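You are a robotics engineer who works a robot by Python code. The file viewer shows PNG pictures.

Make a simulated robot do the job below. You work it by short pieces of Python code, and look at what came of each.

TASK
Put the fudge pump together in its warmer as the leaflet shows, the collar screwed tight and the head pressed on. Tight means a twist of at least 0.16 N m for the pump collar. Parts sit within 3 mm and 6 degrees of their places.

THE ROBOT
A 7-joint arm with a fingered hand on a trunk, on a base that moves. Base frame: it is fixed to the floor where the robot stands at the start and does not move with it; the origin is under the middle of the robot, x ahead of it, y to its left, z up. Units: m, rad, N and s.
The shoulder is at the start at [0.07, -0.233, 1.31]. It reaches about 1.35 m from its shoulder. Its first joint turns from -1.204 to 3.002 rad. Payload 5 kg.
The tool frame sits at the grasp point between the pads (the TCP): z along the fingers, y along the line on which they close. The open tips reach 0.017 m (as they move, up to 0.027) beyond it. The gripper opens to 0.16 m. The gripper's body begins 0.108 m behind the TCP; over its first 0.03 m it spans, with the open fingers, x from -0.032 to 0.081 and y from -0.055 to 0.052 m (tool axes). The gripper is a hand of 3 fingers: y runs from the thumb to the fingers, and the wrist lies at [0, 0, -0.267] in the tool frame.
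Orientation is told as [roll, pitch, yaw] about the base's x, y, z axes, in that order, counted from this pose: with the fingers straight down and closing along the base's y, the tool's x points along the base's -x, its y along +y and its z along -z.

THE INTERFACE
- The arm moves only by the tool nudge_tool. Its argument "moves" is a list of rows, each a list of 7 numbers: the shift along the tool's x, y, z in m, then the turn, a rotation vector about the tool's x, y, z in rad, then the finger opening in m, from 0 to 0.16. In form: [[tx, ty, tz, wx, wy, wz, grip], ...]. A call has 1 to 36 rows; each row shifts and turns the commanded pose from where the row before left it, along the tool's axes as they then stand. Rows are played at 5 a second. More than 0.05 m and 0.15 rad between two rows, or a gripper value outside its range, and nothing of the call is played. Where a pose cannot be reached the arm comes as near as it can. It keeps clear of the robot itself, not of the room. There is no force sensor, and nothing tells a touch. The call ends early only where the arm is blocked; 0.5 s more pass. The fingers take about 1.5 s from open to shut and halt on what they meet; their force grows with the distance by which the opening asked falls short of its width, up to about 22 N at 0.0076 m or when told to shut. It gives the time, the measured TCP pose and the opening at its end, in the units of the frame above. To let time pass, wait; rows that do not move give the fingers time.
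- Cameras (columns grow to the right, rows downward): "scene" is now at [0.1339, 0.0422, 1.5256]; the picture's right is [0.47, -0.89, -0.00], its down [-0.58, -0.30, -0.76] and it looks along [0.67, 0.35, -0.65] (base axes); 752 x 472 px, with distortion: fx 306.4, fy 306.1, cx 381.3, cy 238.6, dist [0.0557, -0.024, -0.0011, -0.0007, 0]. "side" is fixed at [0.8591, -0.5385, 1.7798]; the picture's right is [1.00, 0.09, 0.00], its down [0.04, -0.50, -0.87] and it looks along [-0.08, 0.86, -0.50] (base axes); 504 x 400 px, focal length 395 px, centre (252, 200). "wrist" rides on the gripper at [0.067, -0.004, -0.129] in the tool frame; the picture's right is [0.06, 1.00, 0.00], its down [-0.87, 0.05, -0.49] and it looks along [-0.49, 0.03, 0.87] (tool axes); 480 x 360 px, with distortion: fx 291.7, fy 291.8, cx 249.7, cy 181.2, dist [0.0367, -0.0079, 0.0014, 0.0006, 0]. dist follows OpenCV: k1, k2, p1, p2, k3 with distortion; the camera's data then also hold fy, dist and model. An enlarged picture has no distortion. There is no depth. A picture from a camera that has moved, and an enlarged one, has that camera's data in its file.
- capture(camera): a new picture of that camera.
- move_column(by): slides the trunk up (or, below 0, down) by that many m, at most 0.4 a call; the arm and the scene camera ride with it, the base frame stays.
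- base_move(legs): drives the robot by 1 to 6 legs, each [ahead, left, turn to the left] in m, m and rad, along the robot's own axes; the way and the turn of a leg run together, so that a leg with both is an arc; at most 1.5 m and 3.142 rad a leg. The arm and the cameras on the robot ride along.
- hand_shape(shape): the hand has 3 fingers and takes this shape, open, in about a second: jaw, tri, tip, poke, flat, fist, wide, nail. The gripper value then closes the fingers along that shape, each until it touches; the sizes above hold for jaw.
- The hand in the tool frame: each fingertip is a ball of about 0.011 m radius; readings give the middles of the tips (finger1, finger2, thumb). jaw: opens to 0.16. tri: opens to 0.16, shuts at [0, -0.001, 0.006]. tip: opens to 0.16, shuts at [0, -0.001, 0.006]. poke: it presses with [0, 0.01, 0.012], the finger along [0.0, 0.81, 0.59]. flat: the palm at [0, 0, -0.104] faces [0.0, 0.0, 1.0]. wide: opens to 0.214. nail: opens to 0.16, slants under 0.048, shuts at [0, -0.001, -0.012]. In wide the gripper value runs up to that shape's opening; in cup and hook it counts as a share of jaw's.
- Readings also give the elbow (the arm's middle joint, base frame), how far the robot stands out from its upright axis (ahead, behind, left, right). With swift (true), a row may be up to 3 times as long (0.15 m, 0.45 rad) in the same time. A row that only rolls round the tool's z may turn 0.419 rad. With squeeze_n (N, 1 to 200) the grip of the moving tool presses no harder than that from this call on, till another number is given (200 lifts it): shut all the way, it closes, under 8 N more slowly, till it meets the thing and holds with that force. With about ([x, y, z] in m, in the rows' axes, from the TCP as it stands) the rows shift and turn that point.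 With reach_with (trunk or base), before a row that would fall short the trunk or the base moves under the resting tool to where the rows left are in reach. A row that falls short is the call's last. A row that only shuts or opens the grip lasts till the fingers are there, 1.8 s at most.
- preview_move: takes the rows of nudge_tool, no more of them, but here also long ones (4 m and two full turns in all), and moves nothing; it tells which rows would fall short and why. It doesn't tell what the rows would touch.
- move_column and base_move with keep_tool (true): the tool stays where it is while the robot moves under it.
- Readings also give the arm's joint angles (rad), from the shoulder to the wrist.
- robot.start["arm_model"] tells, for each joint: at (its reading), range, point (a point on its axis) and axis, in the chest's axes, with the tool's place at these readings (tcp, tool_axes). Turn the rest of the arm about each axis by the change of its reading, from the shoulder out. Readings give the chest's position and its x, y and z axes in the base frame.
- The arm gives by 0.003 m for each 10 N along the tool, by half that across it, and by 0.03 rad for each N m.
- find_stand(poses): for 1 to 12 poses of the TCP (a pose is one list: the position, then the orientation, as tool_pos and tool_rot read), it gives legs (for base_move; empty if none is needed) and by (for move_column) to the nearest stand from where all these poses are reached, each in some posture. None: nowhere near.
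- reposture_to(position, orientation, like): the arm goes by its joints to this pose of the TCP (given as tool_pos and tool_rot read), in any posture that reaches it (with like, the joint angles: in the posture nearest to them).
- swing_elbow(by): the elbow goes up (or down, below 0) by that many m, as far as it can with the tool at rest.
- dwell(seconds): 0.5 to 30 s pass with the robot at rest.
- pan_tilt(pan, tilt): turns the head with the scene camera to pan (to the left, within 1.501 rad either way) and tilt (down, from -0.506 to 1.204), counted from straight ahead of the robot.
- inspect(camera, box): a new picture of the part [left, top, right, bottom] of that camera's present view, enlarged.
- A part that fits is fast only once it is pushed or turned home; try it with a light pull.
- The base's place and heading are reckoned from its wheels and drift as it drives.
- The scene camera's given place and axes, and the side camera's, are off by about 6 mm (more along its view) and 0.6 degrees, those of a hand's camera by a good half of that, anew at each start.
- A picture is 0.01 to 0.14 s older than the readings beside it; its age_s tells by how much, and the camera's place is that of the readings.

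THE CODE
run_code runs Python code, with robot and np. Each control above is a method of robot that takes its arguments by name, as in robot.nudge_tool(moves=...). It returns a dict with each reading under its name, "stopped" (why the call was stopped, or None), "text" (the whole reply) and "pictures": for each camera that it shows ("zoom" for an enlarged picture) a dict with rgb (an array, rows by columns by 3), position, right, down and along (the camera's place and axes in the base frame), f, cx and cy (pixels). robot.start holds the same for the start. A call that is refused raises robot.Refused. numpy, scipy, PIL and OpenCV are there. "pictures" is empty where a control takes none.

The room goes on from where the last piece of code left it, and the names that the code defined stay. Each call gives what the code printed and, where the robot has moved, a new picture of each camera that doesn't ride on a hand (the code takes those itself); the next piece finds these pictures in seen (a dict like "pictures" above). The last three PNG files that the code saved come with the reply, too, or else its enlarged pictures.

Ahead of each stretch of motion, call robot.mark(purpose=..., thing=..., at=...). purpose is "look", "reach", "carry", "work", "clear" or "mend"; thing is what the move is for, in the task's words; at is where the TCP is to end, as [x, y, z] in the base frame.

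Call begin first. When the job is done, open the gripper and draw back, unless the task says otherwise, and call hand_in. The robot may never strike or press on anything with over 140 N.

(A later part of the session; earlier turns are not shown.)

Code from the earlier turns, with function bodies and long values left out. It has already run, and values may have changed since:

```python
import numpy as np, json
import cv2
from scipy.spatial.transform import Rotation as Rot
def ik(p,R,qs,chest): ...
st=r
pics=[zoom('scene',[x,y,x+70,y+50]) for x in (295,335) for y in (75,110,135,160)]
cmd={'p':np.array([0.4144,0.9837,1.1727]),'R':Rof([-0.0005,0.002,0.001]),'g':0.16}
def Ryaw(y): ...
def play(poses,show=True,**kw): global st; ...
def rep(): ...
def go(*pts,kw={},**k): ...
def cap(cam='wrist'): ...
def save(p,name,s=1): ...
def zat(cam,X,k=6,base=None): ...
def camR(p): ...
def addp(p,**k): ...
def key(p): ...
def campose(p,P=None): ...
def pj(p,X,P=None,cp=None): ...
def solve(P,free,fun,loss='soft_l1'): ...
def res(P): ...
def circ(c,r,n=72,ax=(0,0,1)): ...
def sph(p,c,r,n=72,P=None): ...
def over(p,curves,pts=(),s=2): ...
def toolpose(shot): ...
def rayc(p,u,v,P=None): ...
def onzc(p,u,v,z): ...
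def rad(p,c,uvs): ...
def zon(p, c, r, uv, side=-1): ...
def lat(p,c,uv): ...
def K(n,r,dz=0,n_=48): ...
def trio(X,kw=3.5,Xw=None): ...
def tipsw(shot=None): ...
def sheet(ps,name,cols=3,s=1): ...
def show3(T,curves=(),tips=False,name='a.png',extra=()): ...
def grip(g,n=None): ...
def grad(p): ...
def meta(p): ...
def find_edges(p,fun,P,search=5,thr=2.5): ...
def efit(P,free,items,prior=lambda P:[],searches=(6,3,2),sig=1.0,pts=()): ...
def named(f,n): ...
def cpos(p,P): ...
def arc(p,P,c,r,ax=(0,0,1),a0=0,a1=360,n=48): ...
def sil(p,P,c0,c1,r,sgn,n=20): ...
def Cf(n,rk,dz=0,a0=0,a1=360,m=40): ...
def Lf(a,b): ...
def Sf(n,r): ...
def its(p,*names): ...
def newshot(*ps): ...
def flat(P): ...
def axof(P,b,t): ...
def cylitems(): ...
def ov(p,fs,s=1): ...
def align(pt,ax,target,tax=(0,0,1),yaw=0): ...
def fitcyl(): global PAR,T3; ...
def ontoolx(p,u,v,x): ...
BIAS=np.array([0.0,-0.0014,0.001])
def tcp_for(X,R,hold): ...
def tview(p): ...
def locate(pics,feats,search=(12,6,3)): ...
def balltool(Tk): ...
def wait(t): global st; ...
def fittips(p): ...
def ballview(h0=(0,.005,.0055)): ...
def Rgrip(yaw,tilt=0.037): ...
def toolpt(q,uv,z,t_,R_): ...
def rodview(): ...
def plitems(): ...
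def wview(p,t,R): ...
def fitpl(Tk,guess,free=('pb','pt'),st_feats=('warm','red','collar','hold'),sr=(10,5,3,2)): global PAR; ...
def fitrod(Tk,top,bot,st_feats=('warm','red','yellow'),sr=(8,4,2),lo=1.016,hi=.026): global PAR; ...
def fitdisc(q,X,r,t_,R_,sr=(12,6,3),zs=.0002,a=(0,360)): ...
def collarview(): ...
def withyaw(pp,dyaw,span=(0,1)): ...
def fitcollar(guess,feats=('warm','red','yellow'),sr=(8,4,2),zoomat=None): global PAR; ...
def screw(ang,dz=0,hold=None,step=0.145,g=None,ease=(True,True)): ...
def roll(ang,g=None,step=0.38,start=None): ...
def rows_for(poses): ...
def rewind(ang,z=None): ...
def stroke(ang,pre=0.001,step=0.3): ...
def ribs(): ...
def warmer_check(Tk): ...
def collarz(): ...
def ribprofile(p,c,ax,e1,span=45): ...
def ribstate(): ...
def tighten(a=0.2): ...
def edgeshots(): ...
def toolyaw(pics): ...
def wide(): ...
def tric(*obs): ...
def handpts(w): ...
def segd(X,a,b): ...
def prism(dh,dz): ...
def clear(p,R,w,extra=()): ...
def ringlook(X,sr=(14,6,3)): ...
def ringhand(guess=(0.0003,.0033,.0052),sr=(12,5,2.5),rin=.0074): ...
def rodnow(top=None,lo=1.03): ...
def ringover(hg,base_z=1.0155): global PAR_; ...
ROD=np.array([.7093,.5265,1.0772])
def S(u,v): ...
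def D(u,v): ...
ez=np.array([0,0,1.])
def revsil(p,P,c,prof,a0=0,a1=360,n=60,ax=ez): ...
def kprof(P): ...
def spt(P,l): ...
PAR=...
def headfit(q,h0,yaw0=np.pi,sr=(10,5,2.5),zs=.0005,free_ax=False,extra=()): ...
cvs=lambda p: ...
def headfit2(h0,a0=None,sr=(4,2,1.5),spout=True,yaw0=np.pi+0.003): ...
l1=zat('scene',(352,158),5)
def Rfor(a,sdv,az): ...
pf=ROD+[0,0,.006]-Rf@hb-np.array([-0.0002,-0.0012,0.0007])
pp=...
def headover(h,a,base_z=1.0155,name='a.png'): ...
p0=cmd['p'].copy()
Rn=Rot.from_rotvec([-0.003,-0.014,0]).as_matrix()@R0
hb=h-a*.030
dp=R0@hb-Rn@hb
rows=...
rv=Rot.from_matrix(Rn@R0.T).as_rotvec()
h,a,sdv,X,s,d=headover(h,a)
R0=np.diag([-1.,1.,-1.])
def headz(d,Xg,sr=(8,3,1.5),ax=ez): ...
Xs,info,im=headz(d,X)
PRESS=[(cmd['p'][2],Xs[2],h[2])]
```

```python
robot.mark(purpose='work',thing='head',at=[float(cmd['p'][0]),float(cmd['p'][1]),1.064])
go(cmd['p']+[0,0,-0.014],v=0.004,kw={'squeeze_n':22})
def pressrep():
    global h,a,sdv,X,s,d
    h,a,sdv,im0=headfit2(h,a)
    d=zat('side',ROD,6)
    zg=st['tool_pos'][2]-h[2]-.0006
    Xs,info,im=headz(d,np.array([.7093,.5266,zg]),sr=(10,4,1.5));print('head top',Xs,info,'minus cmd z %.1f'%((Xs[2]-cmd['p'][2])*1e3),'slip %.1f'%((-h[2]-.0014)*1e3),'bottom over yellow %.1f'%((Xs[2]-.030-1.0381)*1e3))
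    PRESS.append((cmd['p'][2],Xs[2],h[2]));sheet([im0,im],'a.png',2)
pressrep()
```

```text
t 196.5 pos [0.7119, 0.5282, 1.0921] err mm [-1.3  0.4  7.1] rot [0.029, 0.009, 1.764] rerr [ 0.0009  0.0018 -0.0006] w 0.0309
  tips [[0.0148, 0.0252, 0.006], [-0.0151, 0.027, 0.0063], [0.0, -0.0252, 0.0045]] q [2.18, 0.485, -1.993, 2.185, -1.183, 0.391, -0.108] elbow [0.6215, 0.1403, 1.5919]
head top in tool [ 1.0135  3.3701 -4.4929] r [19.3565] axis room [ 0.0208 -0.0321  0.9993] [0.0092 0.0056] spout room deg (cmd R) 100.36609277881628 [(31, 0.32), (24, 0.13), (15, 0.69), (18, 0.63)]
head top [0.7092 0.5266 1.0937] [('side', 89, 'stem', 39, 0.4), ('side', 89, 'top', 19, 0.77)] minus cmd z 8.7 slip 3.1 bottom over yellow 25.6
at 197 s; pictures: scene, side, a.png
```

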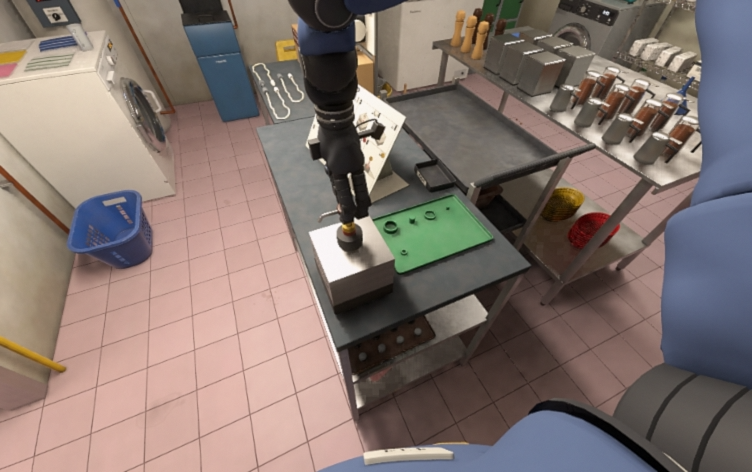

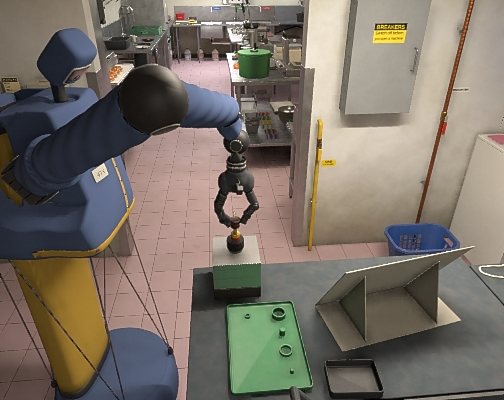

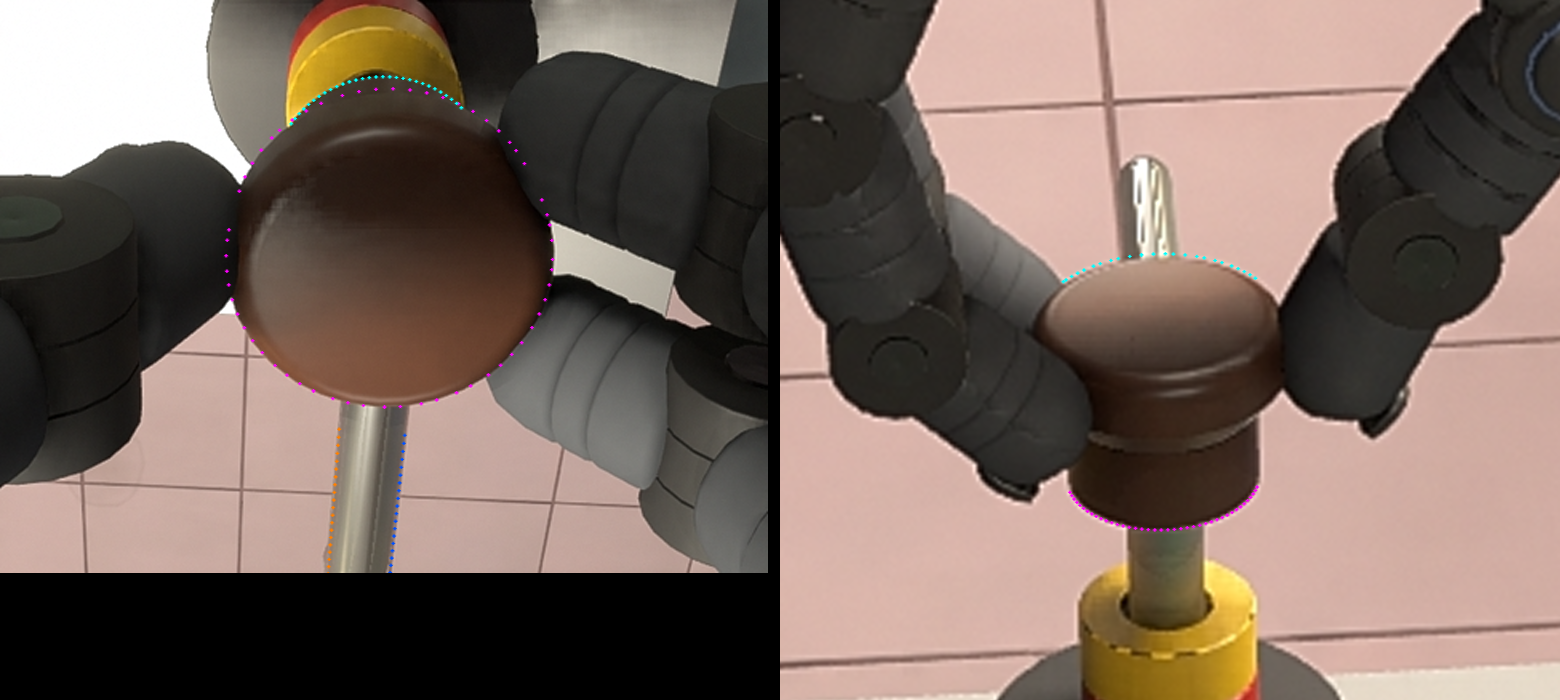

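```python
im=l1['rgb'];print(im.shape)
# leaflet panel corners in l1 (from the sheet: sheet px = (2*u-250)*0.709)
def L(u,v): return [(u/0.709+250)/2,(v/0.709)/2]
src=np.float32([L(176,173),L(326,320),L(266,473),L(120,326)])
dst=np.float32([[0,0],[900,0],[900,900],[0,900]])
M=cv2.getPerspectiveTransform(src,dst+np.float32([600,50]))
o=cv2.warpPerspective(im,M,(1550,1000),flags=cv2.INTER_CUBIC)
sheet([o],'a.png',1)
```

```text
(472, 752, 3)
at 197 s; pictures: a.png
```

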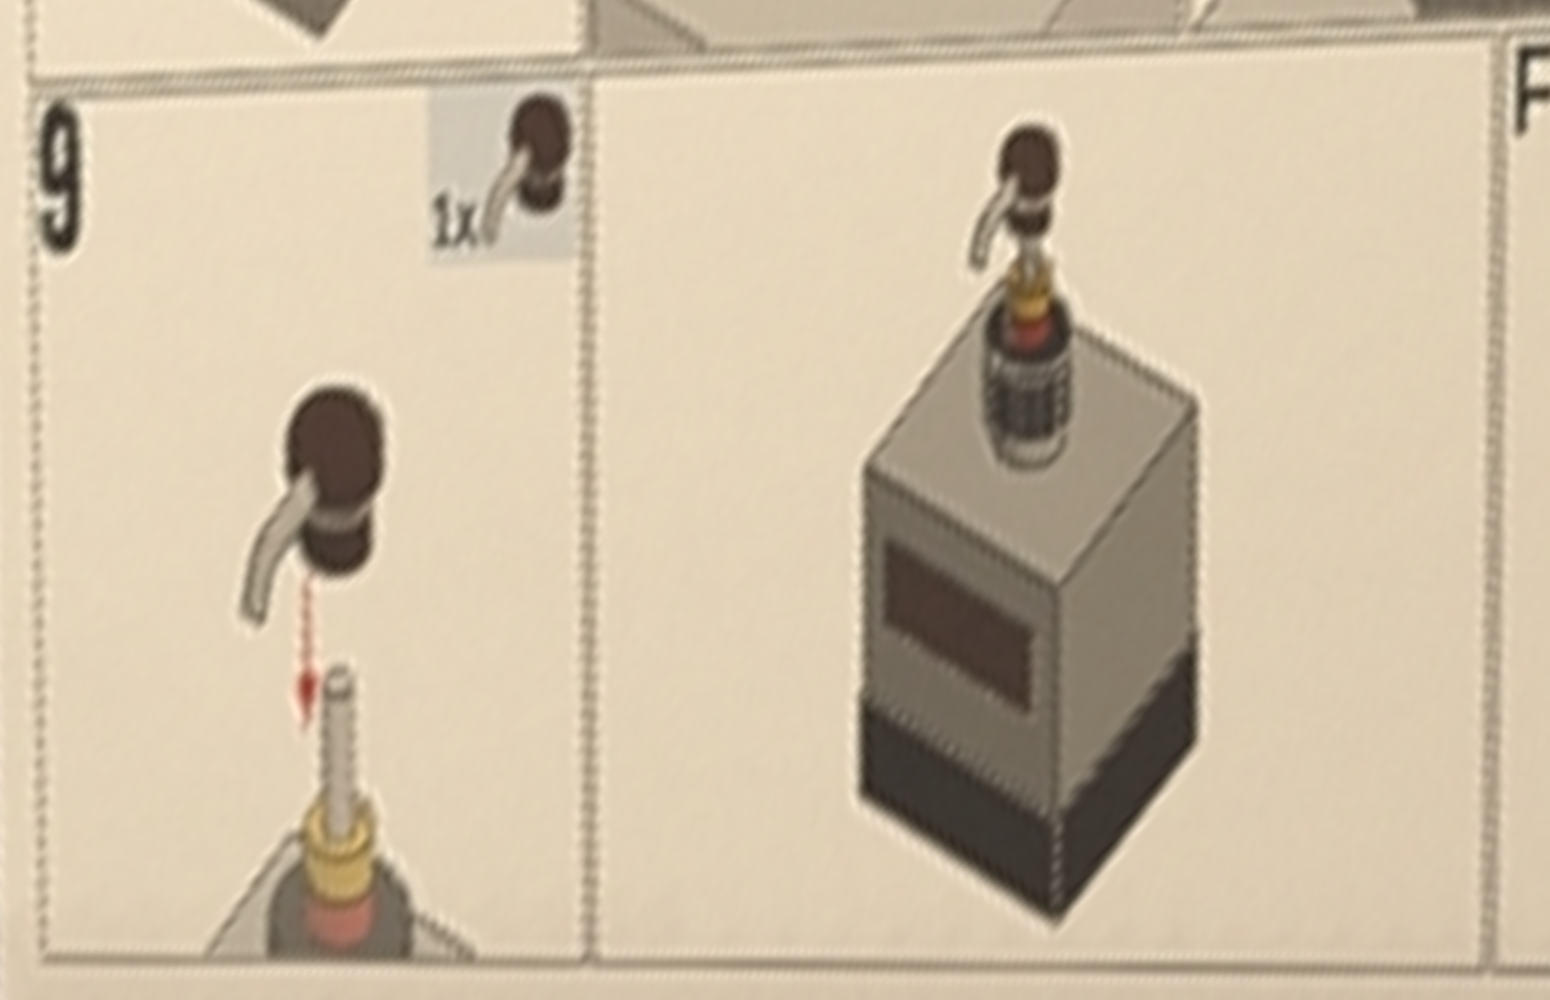

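```python
go(cmd['p']+[0,0,-0.004],v=0.002)
pressrep()
```

```text
t 197.6 pos [0.7129, 0.5277, 1.0899] err mm [-0.3 -0.1  8.9] rot [0.026, 0.01, 1.765] rerr [ 0.0005 -0.0014  0.0005] w 0.0315
  tips [[0.0148, 0.0252, 0.006], [-0.0151, 0.027, 0.0063], [0.0, -0.0252, 0.0045]] q [2.178, 0.487, -1.993, 2.185, -1.183, 0.389, -0.11] elbow [0.6234, 0.1362, 1.5892]
head top in tool [ 1.7005  3.291  -5.145 ] r [19.5658] axis room [ 0.0331 -0.0631  0.9975] [0.0074 0.0056] spout room deg (cmd R) 100.32301999988937 [(28, 0.36), (26, 0.16), (15, 0.32), (17, 0.4)]
head top [0.7089 0.5266 1.0933] [('side', 90, 'stem', 39, 0.35), ('side', 90, 'top', 18, 0.63)] minus cmd z 12.3 slip 3.7 bottom over yellow 25.2
at 198 s; pictures: scene, side, a.png
```

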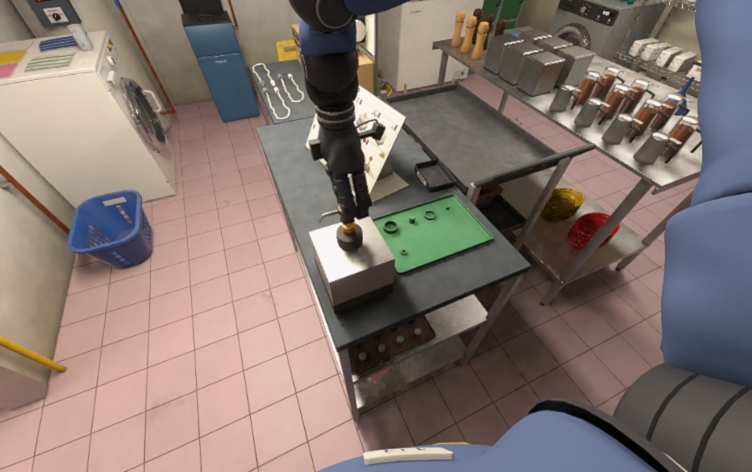

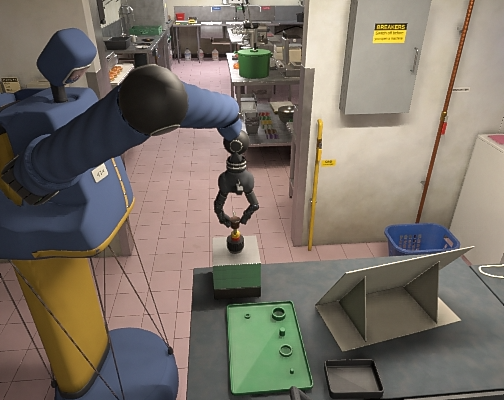

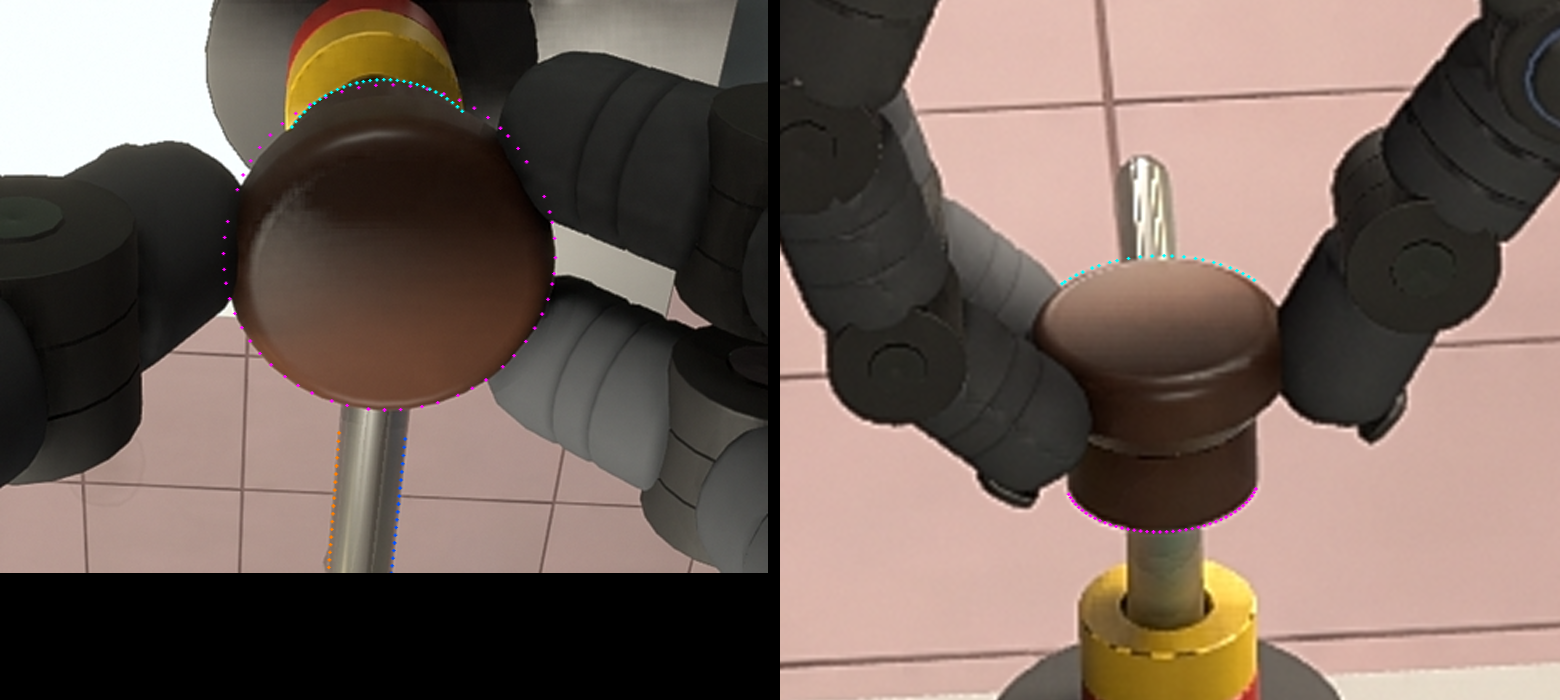

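```python
robot.mark(purpose='work',thing='head',at=[float(cmd['p'][0]),float(cmd['p'][1]),1.0925])
go([cmd['p'][0],cmd['p'][1],1.0925],v=0.004)
pressrep()
```

```text
t 199.0 pos [0.7116, 0.5279, 1.0931] err mm [-1.6  0.1  0.6] rot [0.026, 0.01, 1.765] rerr [ 0.0005 -0.0014  0.0005] w 0.0309
  tips [[0.0148, 0.0252, 0.006], [-0.0151, 0.027, 0.0063], [0.0005, -0.0259, 0.0052]] q [2.183, 0.489, -1.986, 2.189, -1.189, 0.394, -0.106] elbow [0.62, 0.1378, 1.5919]
head top in tool [ 2.2034  3.097  -4.7828] r [19.3931] axis room [ 0.029  -0.067   0.9973] [0.0081 0.0055] spout room deg (cmd R) 100.44745499864493 [(30, 0.3), (25, 0.24), (15, 0.37), (17, 0.46)]
head top [0.7082 0.5266 1.0949] [('side', 91, 'stem', 39, 0.45), ('side', 91, 'top', 20, 0.73)] minus cmd z 2.4 slip 3.4 bottom over yellow 26.8
at 200 s; pictures: scene, side, a.png
```

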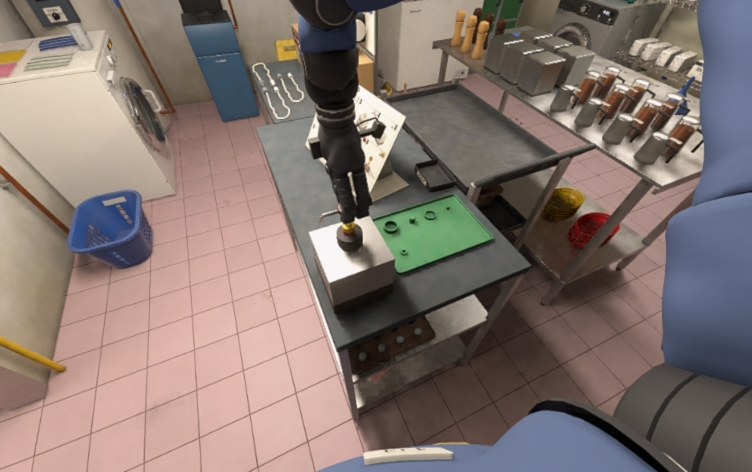

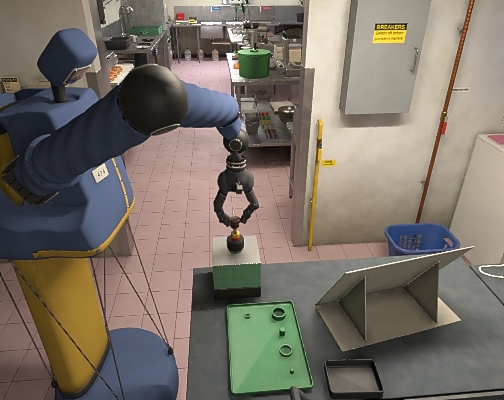

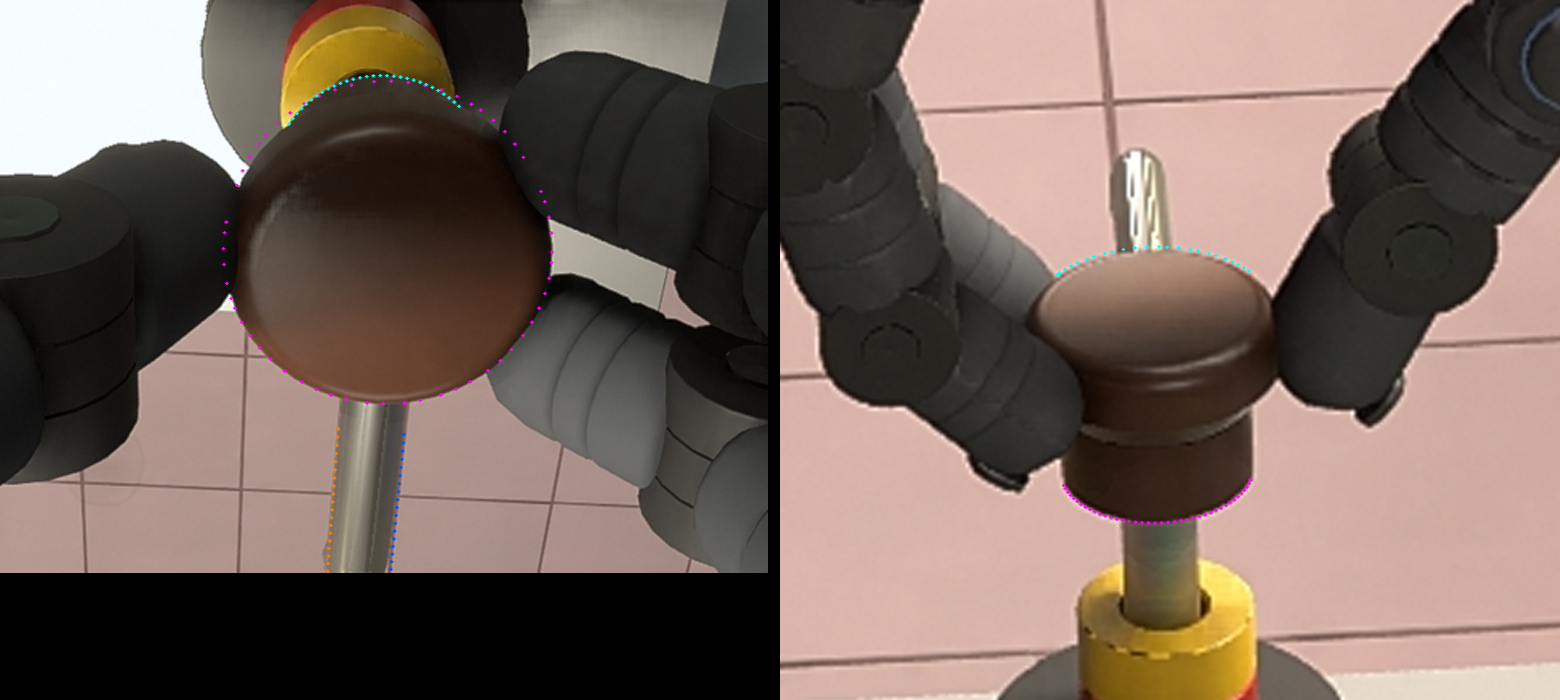

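```python
go([cmd['p'][0]+.0005,cmd['p'][1],1.0950],v=0.002)
pressrep()
```

```text
t 201.4 pos [0.7118, 0.529, 1.0958] err mm [-1.9  1.2  0.8] rot [0.028, 0.01, 1.764] rerr [ 0.0001  0.0006 -0.0006] w 0.0312
  tips [[0.0148, 0.0252, 0.006], [-0.0151, 0.027, 0.0063], [-0.0004, -0.0262, 0.0046]] q [2.192, 0.485, -1.997, 2.189, -1.18, 0.4, -0.106] elbow [0.6182, 0.1373, 1.597]
head top in tool [ 2.4052  3.0783 -4.7027] r [19.5157] axis room [ 0.0332 -0.0704  0.997 ] [0.0081 0.0059] spout room deg (cmd R) 100.42665961701191 [(25, 0.41), (21, 0.25), (15, 0.35), (17, 0.4)]
head top [0.7087 0.5266 1.0971] [('side', 92, 'stem', 40, 0.4), ('side', 92, 'top', 19, 0.79)] minus cmd z 2.1 slip 3.3 bottom over yellow 29.0
at 201 s; pictures: scene, side, a.png
```

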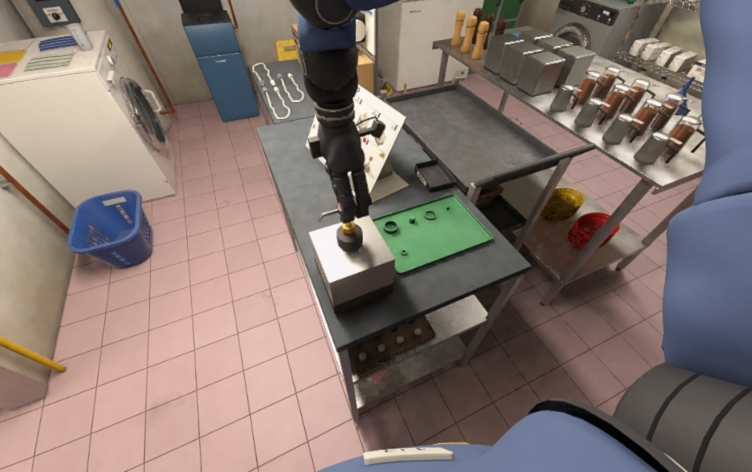

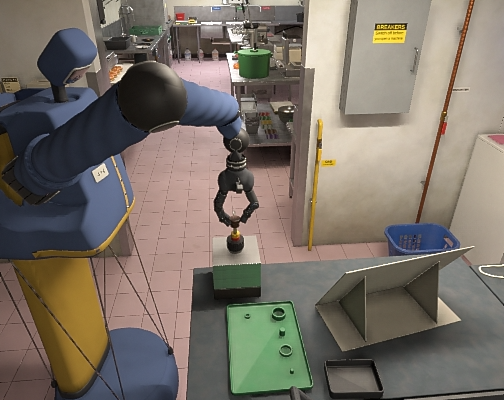

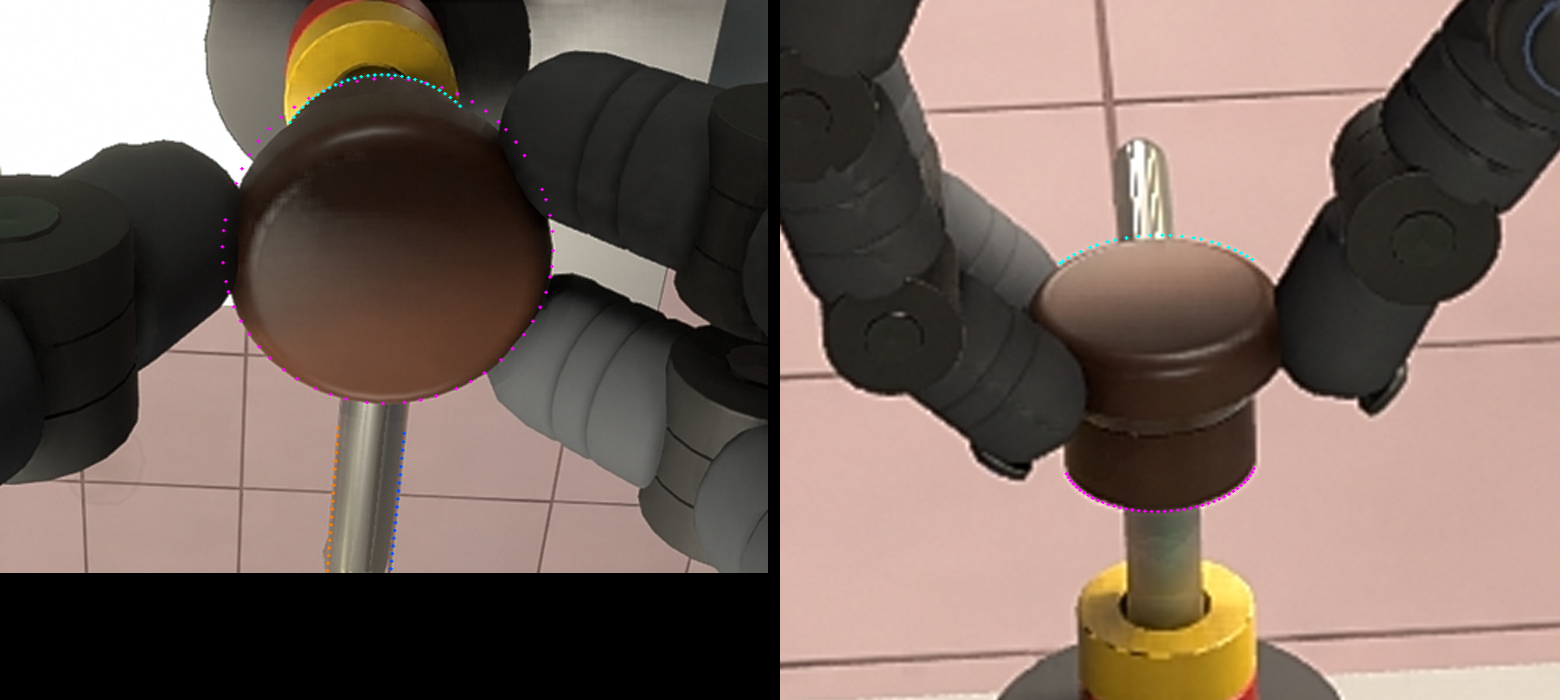

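```python
print({k:PAR[k] for k in('rp','hp','mouth','rmo','rmi','rrod','pt','pb')})
def allpics(o,name,depth=0):
    if isinstance(o,dict):
        if 'rgb' in o and 'position' in o: yield name,o
        elif depth<3:
            for k,v in list(o.items()): yield from allpics(v,f'{name}[{k!r}]',depth+1)
    elif isinstance(o,(list,tuple)) and depth<3 and len(o)<200:
        for i,v in enumerate(o): yield from allpics(v,f'{name}[{i}]',depth+1)
# where is the finished panel?
o_,d1=rayc(l1,*L(215,330));print(o_,d1)
PICS={}
for n,v in list(globals().items()):
    if n.startswith('_') or n in('PICS',): continue
    for nm,p in allpics(v,n):
        if id(p) not in [id(x) for x in PICS.values()]: PICS[nm]=p
for dist in (0.95,):
    Xl=o_+d1*((1.10-o_[0])/d1[0]);print(Xl)
    for nm,p in PICS.items():
        try:
            c=Xl-np.array(p['position']);z=c@np.array(p['along']);u=p['cx']+p['f']*(c@np.array(p['right']))/z;v=p['cy']+p['f']*(c@np.array(p['down']))/z
            if z>0 and -100<u<p['rgb'].shape[1]+100 and -100<v<p['rgb'].shape[0]+100: print(nm,p['rgb'].shape,round(p['f']),np.round(p['position'],2),round(u),round(v),'px/mm',round(p['f']/z/1000,2))
        except Exception as e: pass
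```

```text
{'rp': array([0.0142]), 'hp': array([0.0143]), 'mouth': array([0.7093, 0.5261, 1.0103]), 'rmo': array([0.0173]), 'rmi': array([0.0146]), 'rrod': array([0.0058]), 'pt': array([0.7093, 0.5265, 1.0766]), 'pb': array([0.7092, 0.5263, 0.9728])}
[0.257  0.5739 1.5208] [ 0.8218 -0.0606 -0.5666]
[1.1    0.5117 0.9395]
seen['scene'] (472, 752, 3) 306 [0.26 0.58 1.51] 337 160 px/mm 0.31
seen['side'] (400, 504, 3) 395 [ 0.86 -0.54  1.78] 352 266 px/mm 0.3
Z['sc_tray'] (472, 752, 3) 1315 [0.13 0.04 1.53] 270 -75 px/mm 1.1
Z['sd_tray'] (400, 504, 3) 1215 [ 0.86 -0.54  1.78] 520 -12 px/mm 0.93
Z['sc_w'] (472, 752, 3) 1607 [0.13 0.04 1.53] 716 -65 px/mm 1.34
Z['sd_l'] (400, 504, 3) 1076 [ 0.86 -0.54  1.78] 128 107 px/mm 0.82
Z['sc_l'] (472, 752, 3) 1125 [0.13 0.04 1.53] 267 279 px/mm 0.94
Z['l1'] (472, 752, 3) 2450 [0.13 0.04 1.53] 179 569 px/mm 2.05
Z['l2'] (472, 752, 3) 2238 [0.13 0.04 1.53] 232 198 px/mm 1.87
pics[1] (472, 752, 3) 2921 [0.26 0.58 1.51] 450 469 px/mm 2.97
pics[2] (472, 752, 3) 2911 [0.26 0.58 1.51] 451 235 px/mm 2.96
pics[3] (472, 752, 3) 2897 [0.26 0.58 1.51] 451 1 px/mm 2.95
pics[5] (472, 752, 3) 2935 [0.26 0.58 1.51] 71 471 px/mm 2.99
pics[6] (472, 752, 3) 2921 [0.26 0.58 1.51] 73 235 px/mm 2.97
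pics[7] (472, 752, 3) 2902 [0.26 0.58 1.51] 75 1 px/mm 2.95
S0['scene'] (472, 752, 3) 306 [0.13 0.04 1.53] 390 173 px/mm 0.26
S0['wrist'] (360, 480, 3) 292 [0.23 0.37 1.3 ] 282 411 px/mm 0.39
S0['side'] (400, 504, 3) 395 [ 0.86 -0.54  1.78] 352 266 px/mm 0.3
w0 (360, 480, 3) 292 [0.23 0.37 1.3 ] 282 411 px/mm 0.39
w1 (360, 480, 3) 292 [0.35 0.98 1.3 ] 26 376 px/mm 0.44
S1['scene'] (472, 752, 3) 306 [0.26 0.58 1.51] 338 160 px/mm 0.31
S1['side'] (400, 504, 3) 395 [ 0.86 -0.54  1.78] 352 266 px/mm 0.3
W['a'] (360, 480, 3) 292 [0.64 0.56 1.22] 204 346 px/mm 0.62
W['b'] (360, 480, 3) 292 [0.79 0.39 1.14] 338 336 px/mm 0.89
sc (472, 752, 3) 306 [0.26 0.58 1.51] 337 161 px/mm 0.31
Bs['cyl'] (472, 752, 3) 1847 [0.26 0.58 1.51] 54 -3 px/mm 1.88
PTS[12][0] (472, 752, 3) 1848 [0.26 0.58 1.51] -17 -76 px/mm 1.88
s (472, 752, 3) 1833 [0.26 0.58 1.51] 289 -77 px/mm 1.87
T2['s'] (472, 752, 3) 1835 [0.26 0.58 1.51] 20 18 px/mm 1.87
T2['full'] (360, 480, 3) 292 [0.8  0.38 1.09] 367 380 px/mm 1.01
T3['full'] (360, 480, 3) 292 [0.64 0.51 1.24] 224 328 px/mm 0.59
it[3][0] (472, 752, 3) 1851 [0.26 0.58 1.51] 294 -47 px/mm 1.89
T4['full'] (360, 480, 3) 292 [0.64 0.51 1.14] 222 393 px/mm 0.72
h2 (472, 752, 3) 1078 [0.26 0.58 1.51] 323 128 px/mm 1.1
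T8['full'] (360, 480, 3) 292 [0.65 0.54 1.16] 322 380 px/mm 0.71
TH['s'] (472, 752, 3) 1836 [0.26 0.58 1.51] -91 -33 px/mm 1.87
TI['full'] (360, 480, 3) 292 [0.64 0.54 1.16] 322 382 px/mm 0.71
TJ['full'] (360, 480, 3) 292 [0.64 0.54 1.16] 322 382 px/mm 0.71
TS4['full'] (360, 480, 3) 292 [0.65 0.56 1.21] 396 316 px/mm 0.67
TS5['full'] (360, 480, 3) 292 [0.65 0.56 1.16] 413 351 px/mm 0.75
sw (472, 752, 3) 917 [0.26 0.58 1.51] 206 -15 px/mm 0.94
l1 (472, 752, 3) 1545 [0.26 0.57 1.51] 296 243 px/mm 1.58
l2 (472, 752, 3) 3028 [0.26 0.57 1.51] 163 67 px/mm 3.09
at 201 s; pictures: none, as the robot has not moved
```

```python
sheet([over(pics[2],[],s=2)],'a.png',1)
```

```text
at 201 s; pictures: a.png
```

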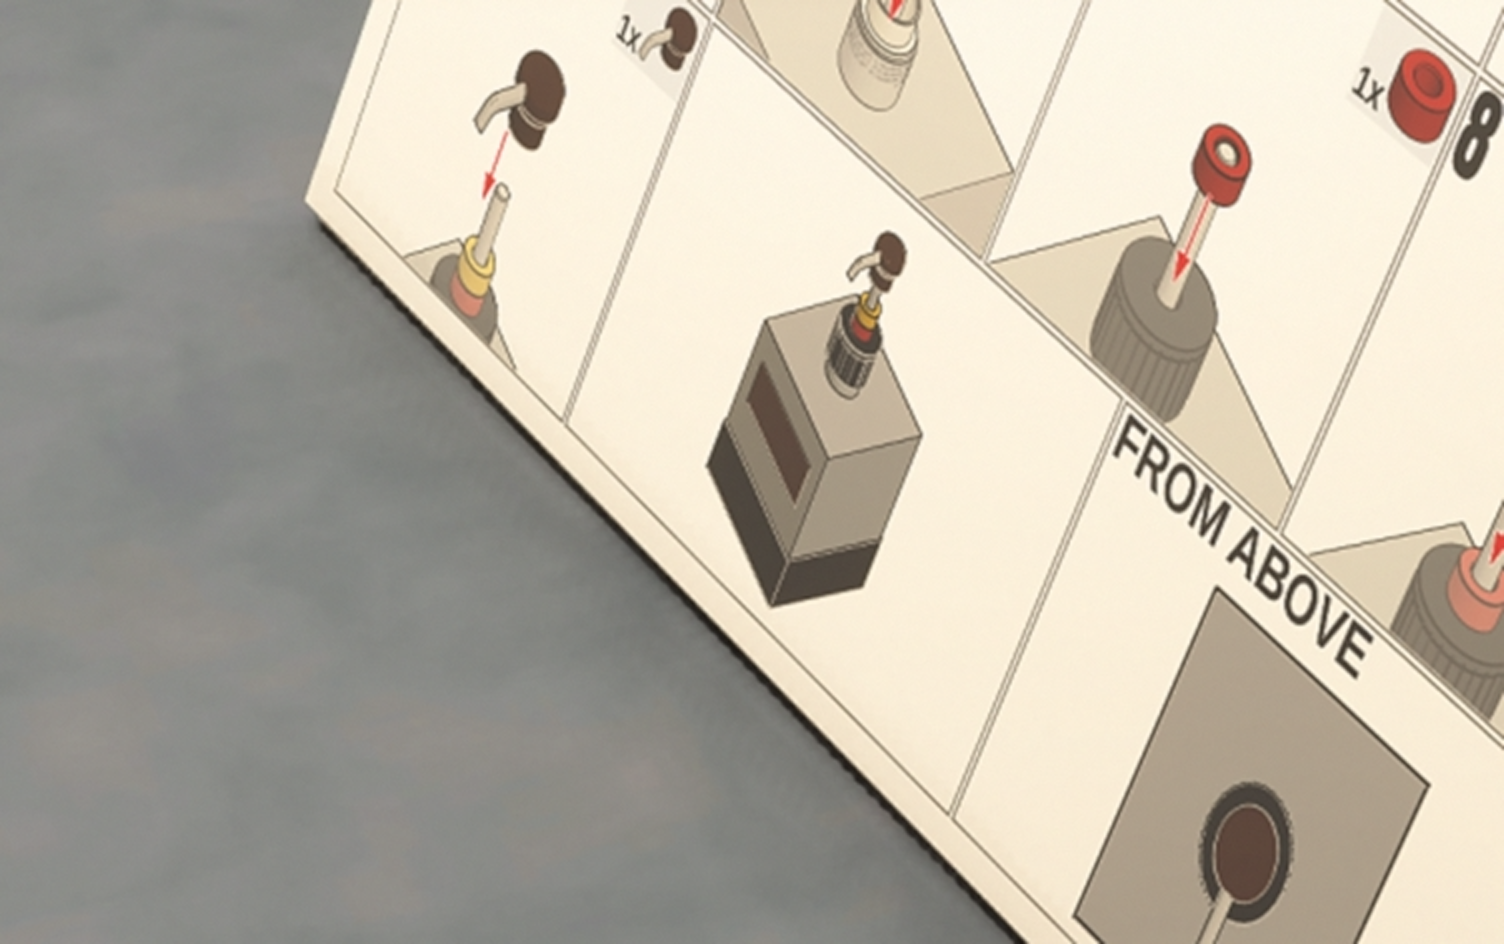

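```python
src=np.float32([[715,22],[1120,401],[948,813],[568,426]])
src=(src+.5)/2-.5
Wp,Hp=2400,1750
M=cv2.getPerspectiveTransform(src,np.float32([[0,0],[Wp,0],[Wp,Hp],[0,Hp]]))
LR=cv2.warpPerspective(pics[2]['rgb'],M,(Wp,Hp),flags=cv2.INTER_CUBIC)
o=LR[100:1700,600:1800].copy()
sheet([o],'a.png',1)
o2=cv2.resize(LR[130:930,900:1500],None,fx=2,fy=2,interpolation=cv2.INTER_CUBIC)
for y in range(0,1600,100): cv2.line(o2,(0,y),(60,y),(255,0,0),1);cv2.putText(o2,str(y//2+130),(62,y+5),0,.6,(255,0,0),1)
sheet([o2],'b.png',1)
```

```text
at 201 s; pictures: a.png, b.png
```

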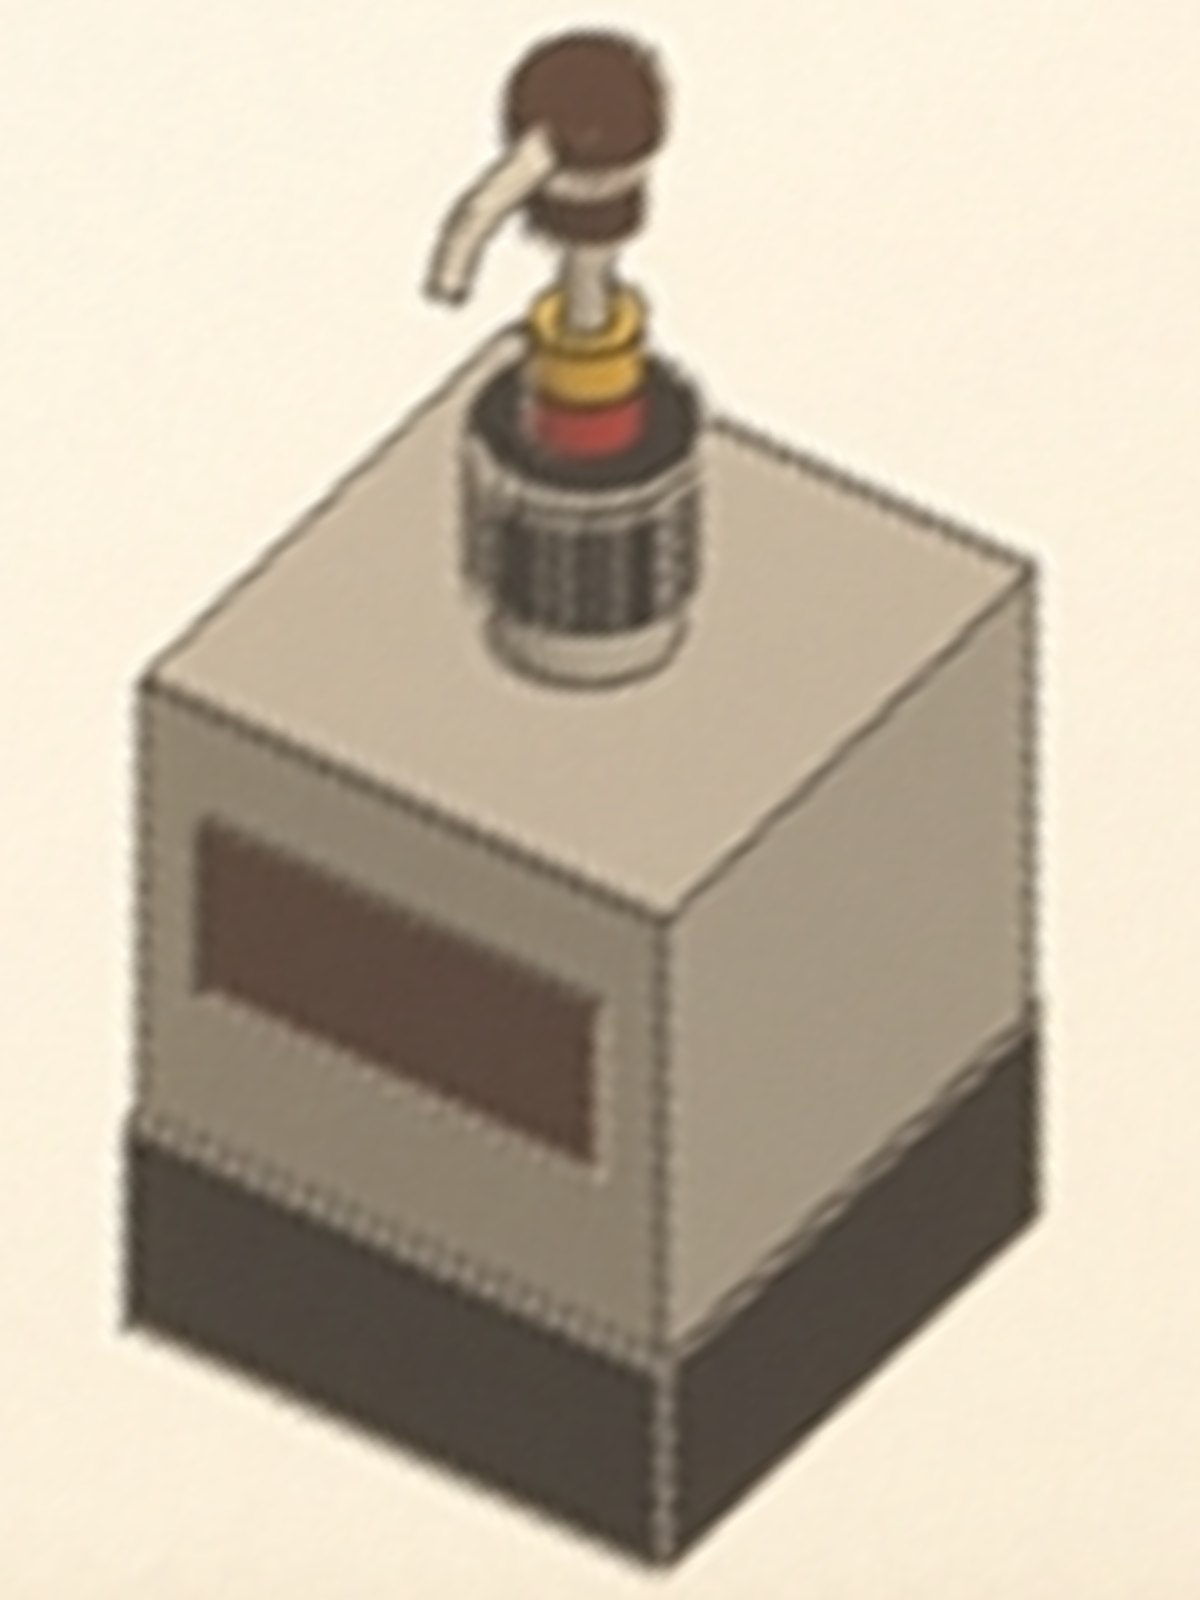

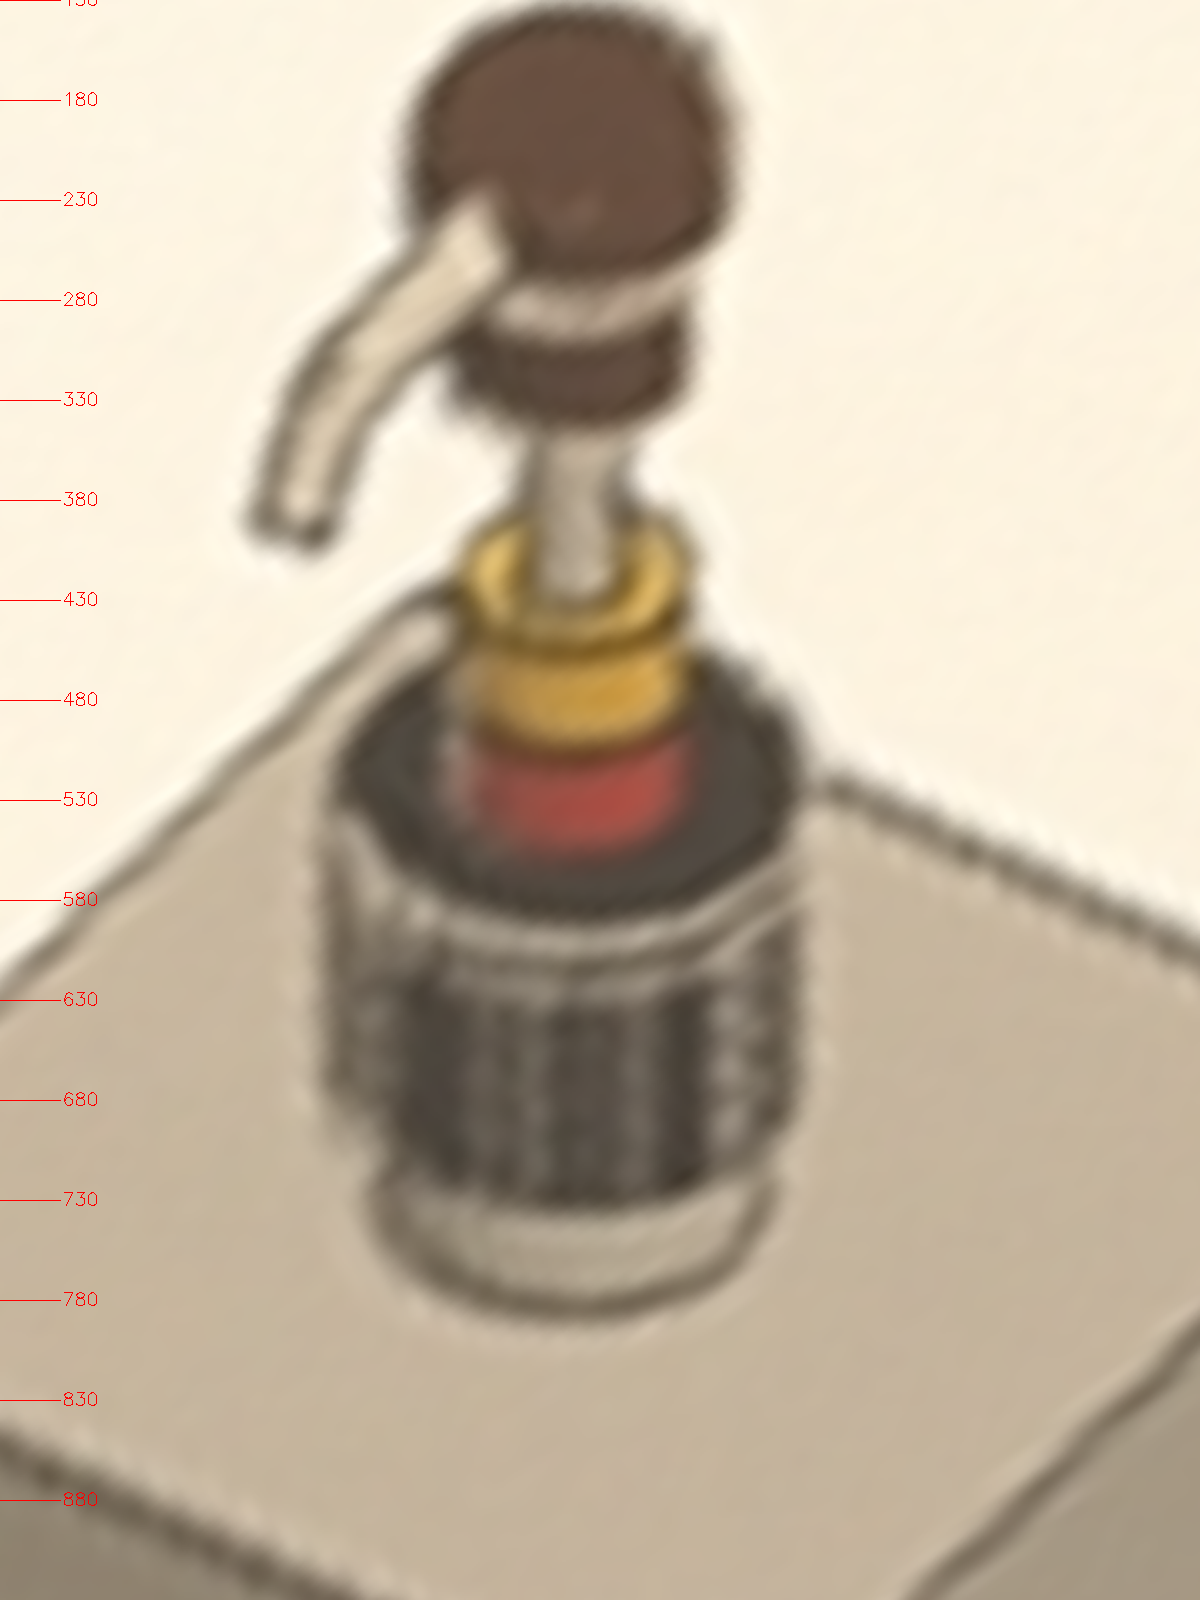

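```python
robot.mark(purpose='work',thing='head',at=[float(cmd['p'][0]),float(cmd['p'][1]),1.1165])
go([cmd['p'][0]+.0003,cmd['p'][1]-.0002,1.1145],v=0.006)
h=np.array([-.0005,.0033,-.0018]);a=cmd['R'].T@ez
pressrep()
```

```text
t 203.0 pos [0.7137, 0.5259, 1.1139] err mm [-0.3 -1.7 -0.6] rot [0.028, 0.01, 1.764] rerr [ 0.0001  0.0006 -0.0006] w 0.0307
  tips [[0.0148, 0.0252, 0.006], [-0.0151, 0.027, 0.0063], [-0.0004, -0.0262, 0.0046]] q [2.213, 0.49, -1.979, 2.18, -1.197, 0.433, -0.115] elbow [0.6117, 0.1361, 1.6045]
head top in tool [-0.2554  3.5633 -1.8638] r [19.5675] axis room [ 0.0057 -0.0175  0.9998] [0.007  0.0054] spout room deg (cmd R) 100.19805600497672 [(38, 0.31), (28, 0.21), (17, 0.52), (19, 0.49)]
head top [0.7093 0.5266 1.1156] [('side', 93, 'stem', 38, 0.38), ('side', 93, 'top', 18, 0.77)] minus cmd z 1.1 slip 0.5 bottom over yellow 47.5
at 203 s; pictures: scene, side, a.png
```

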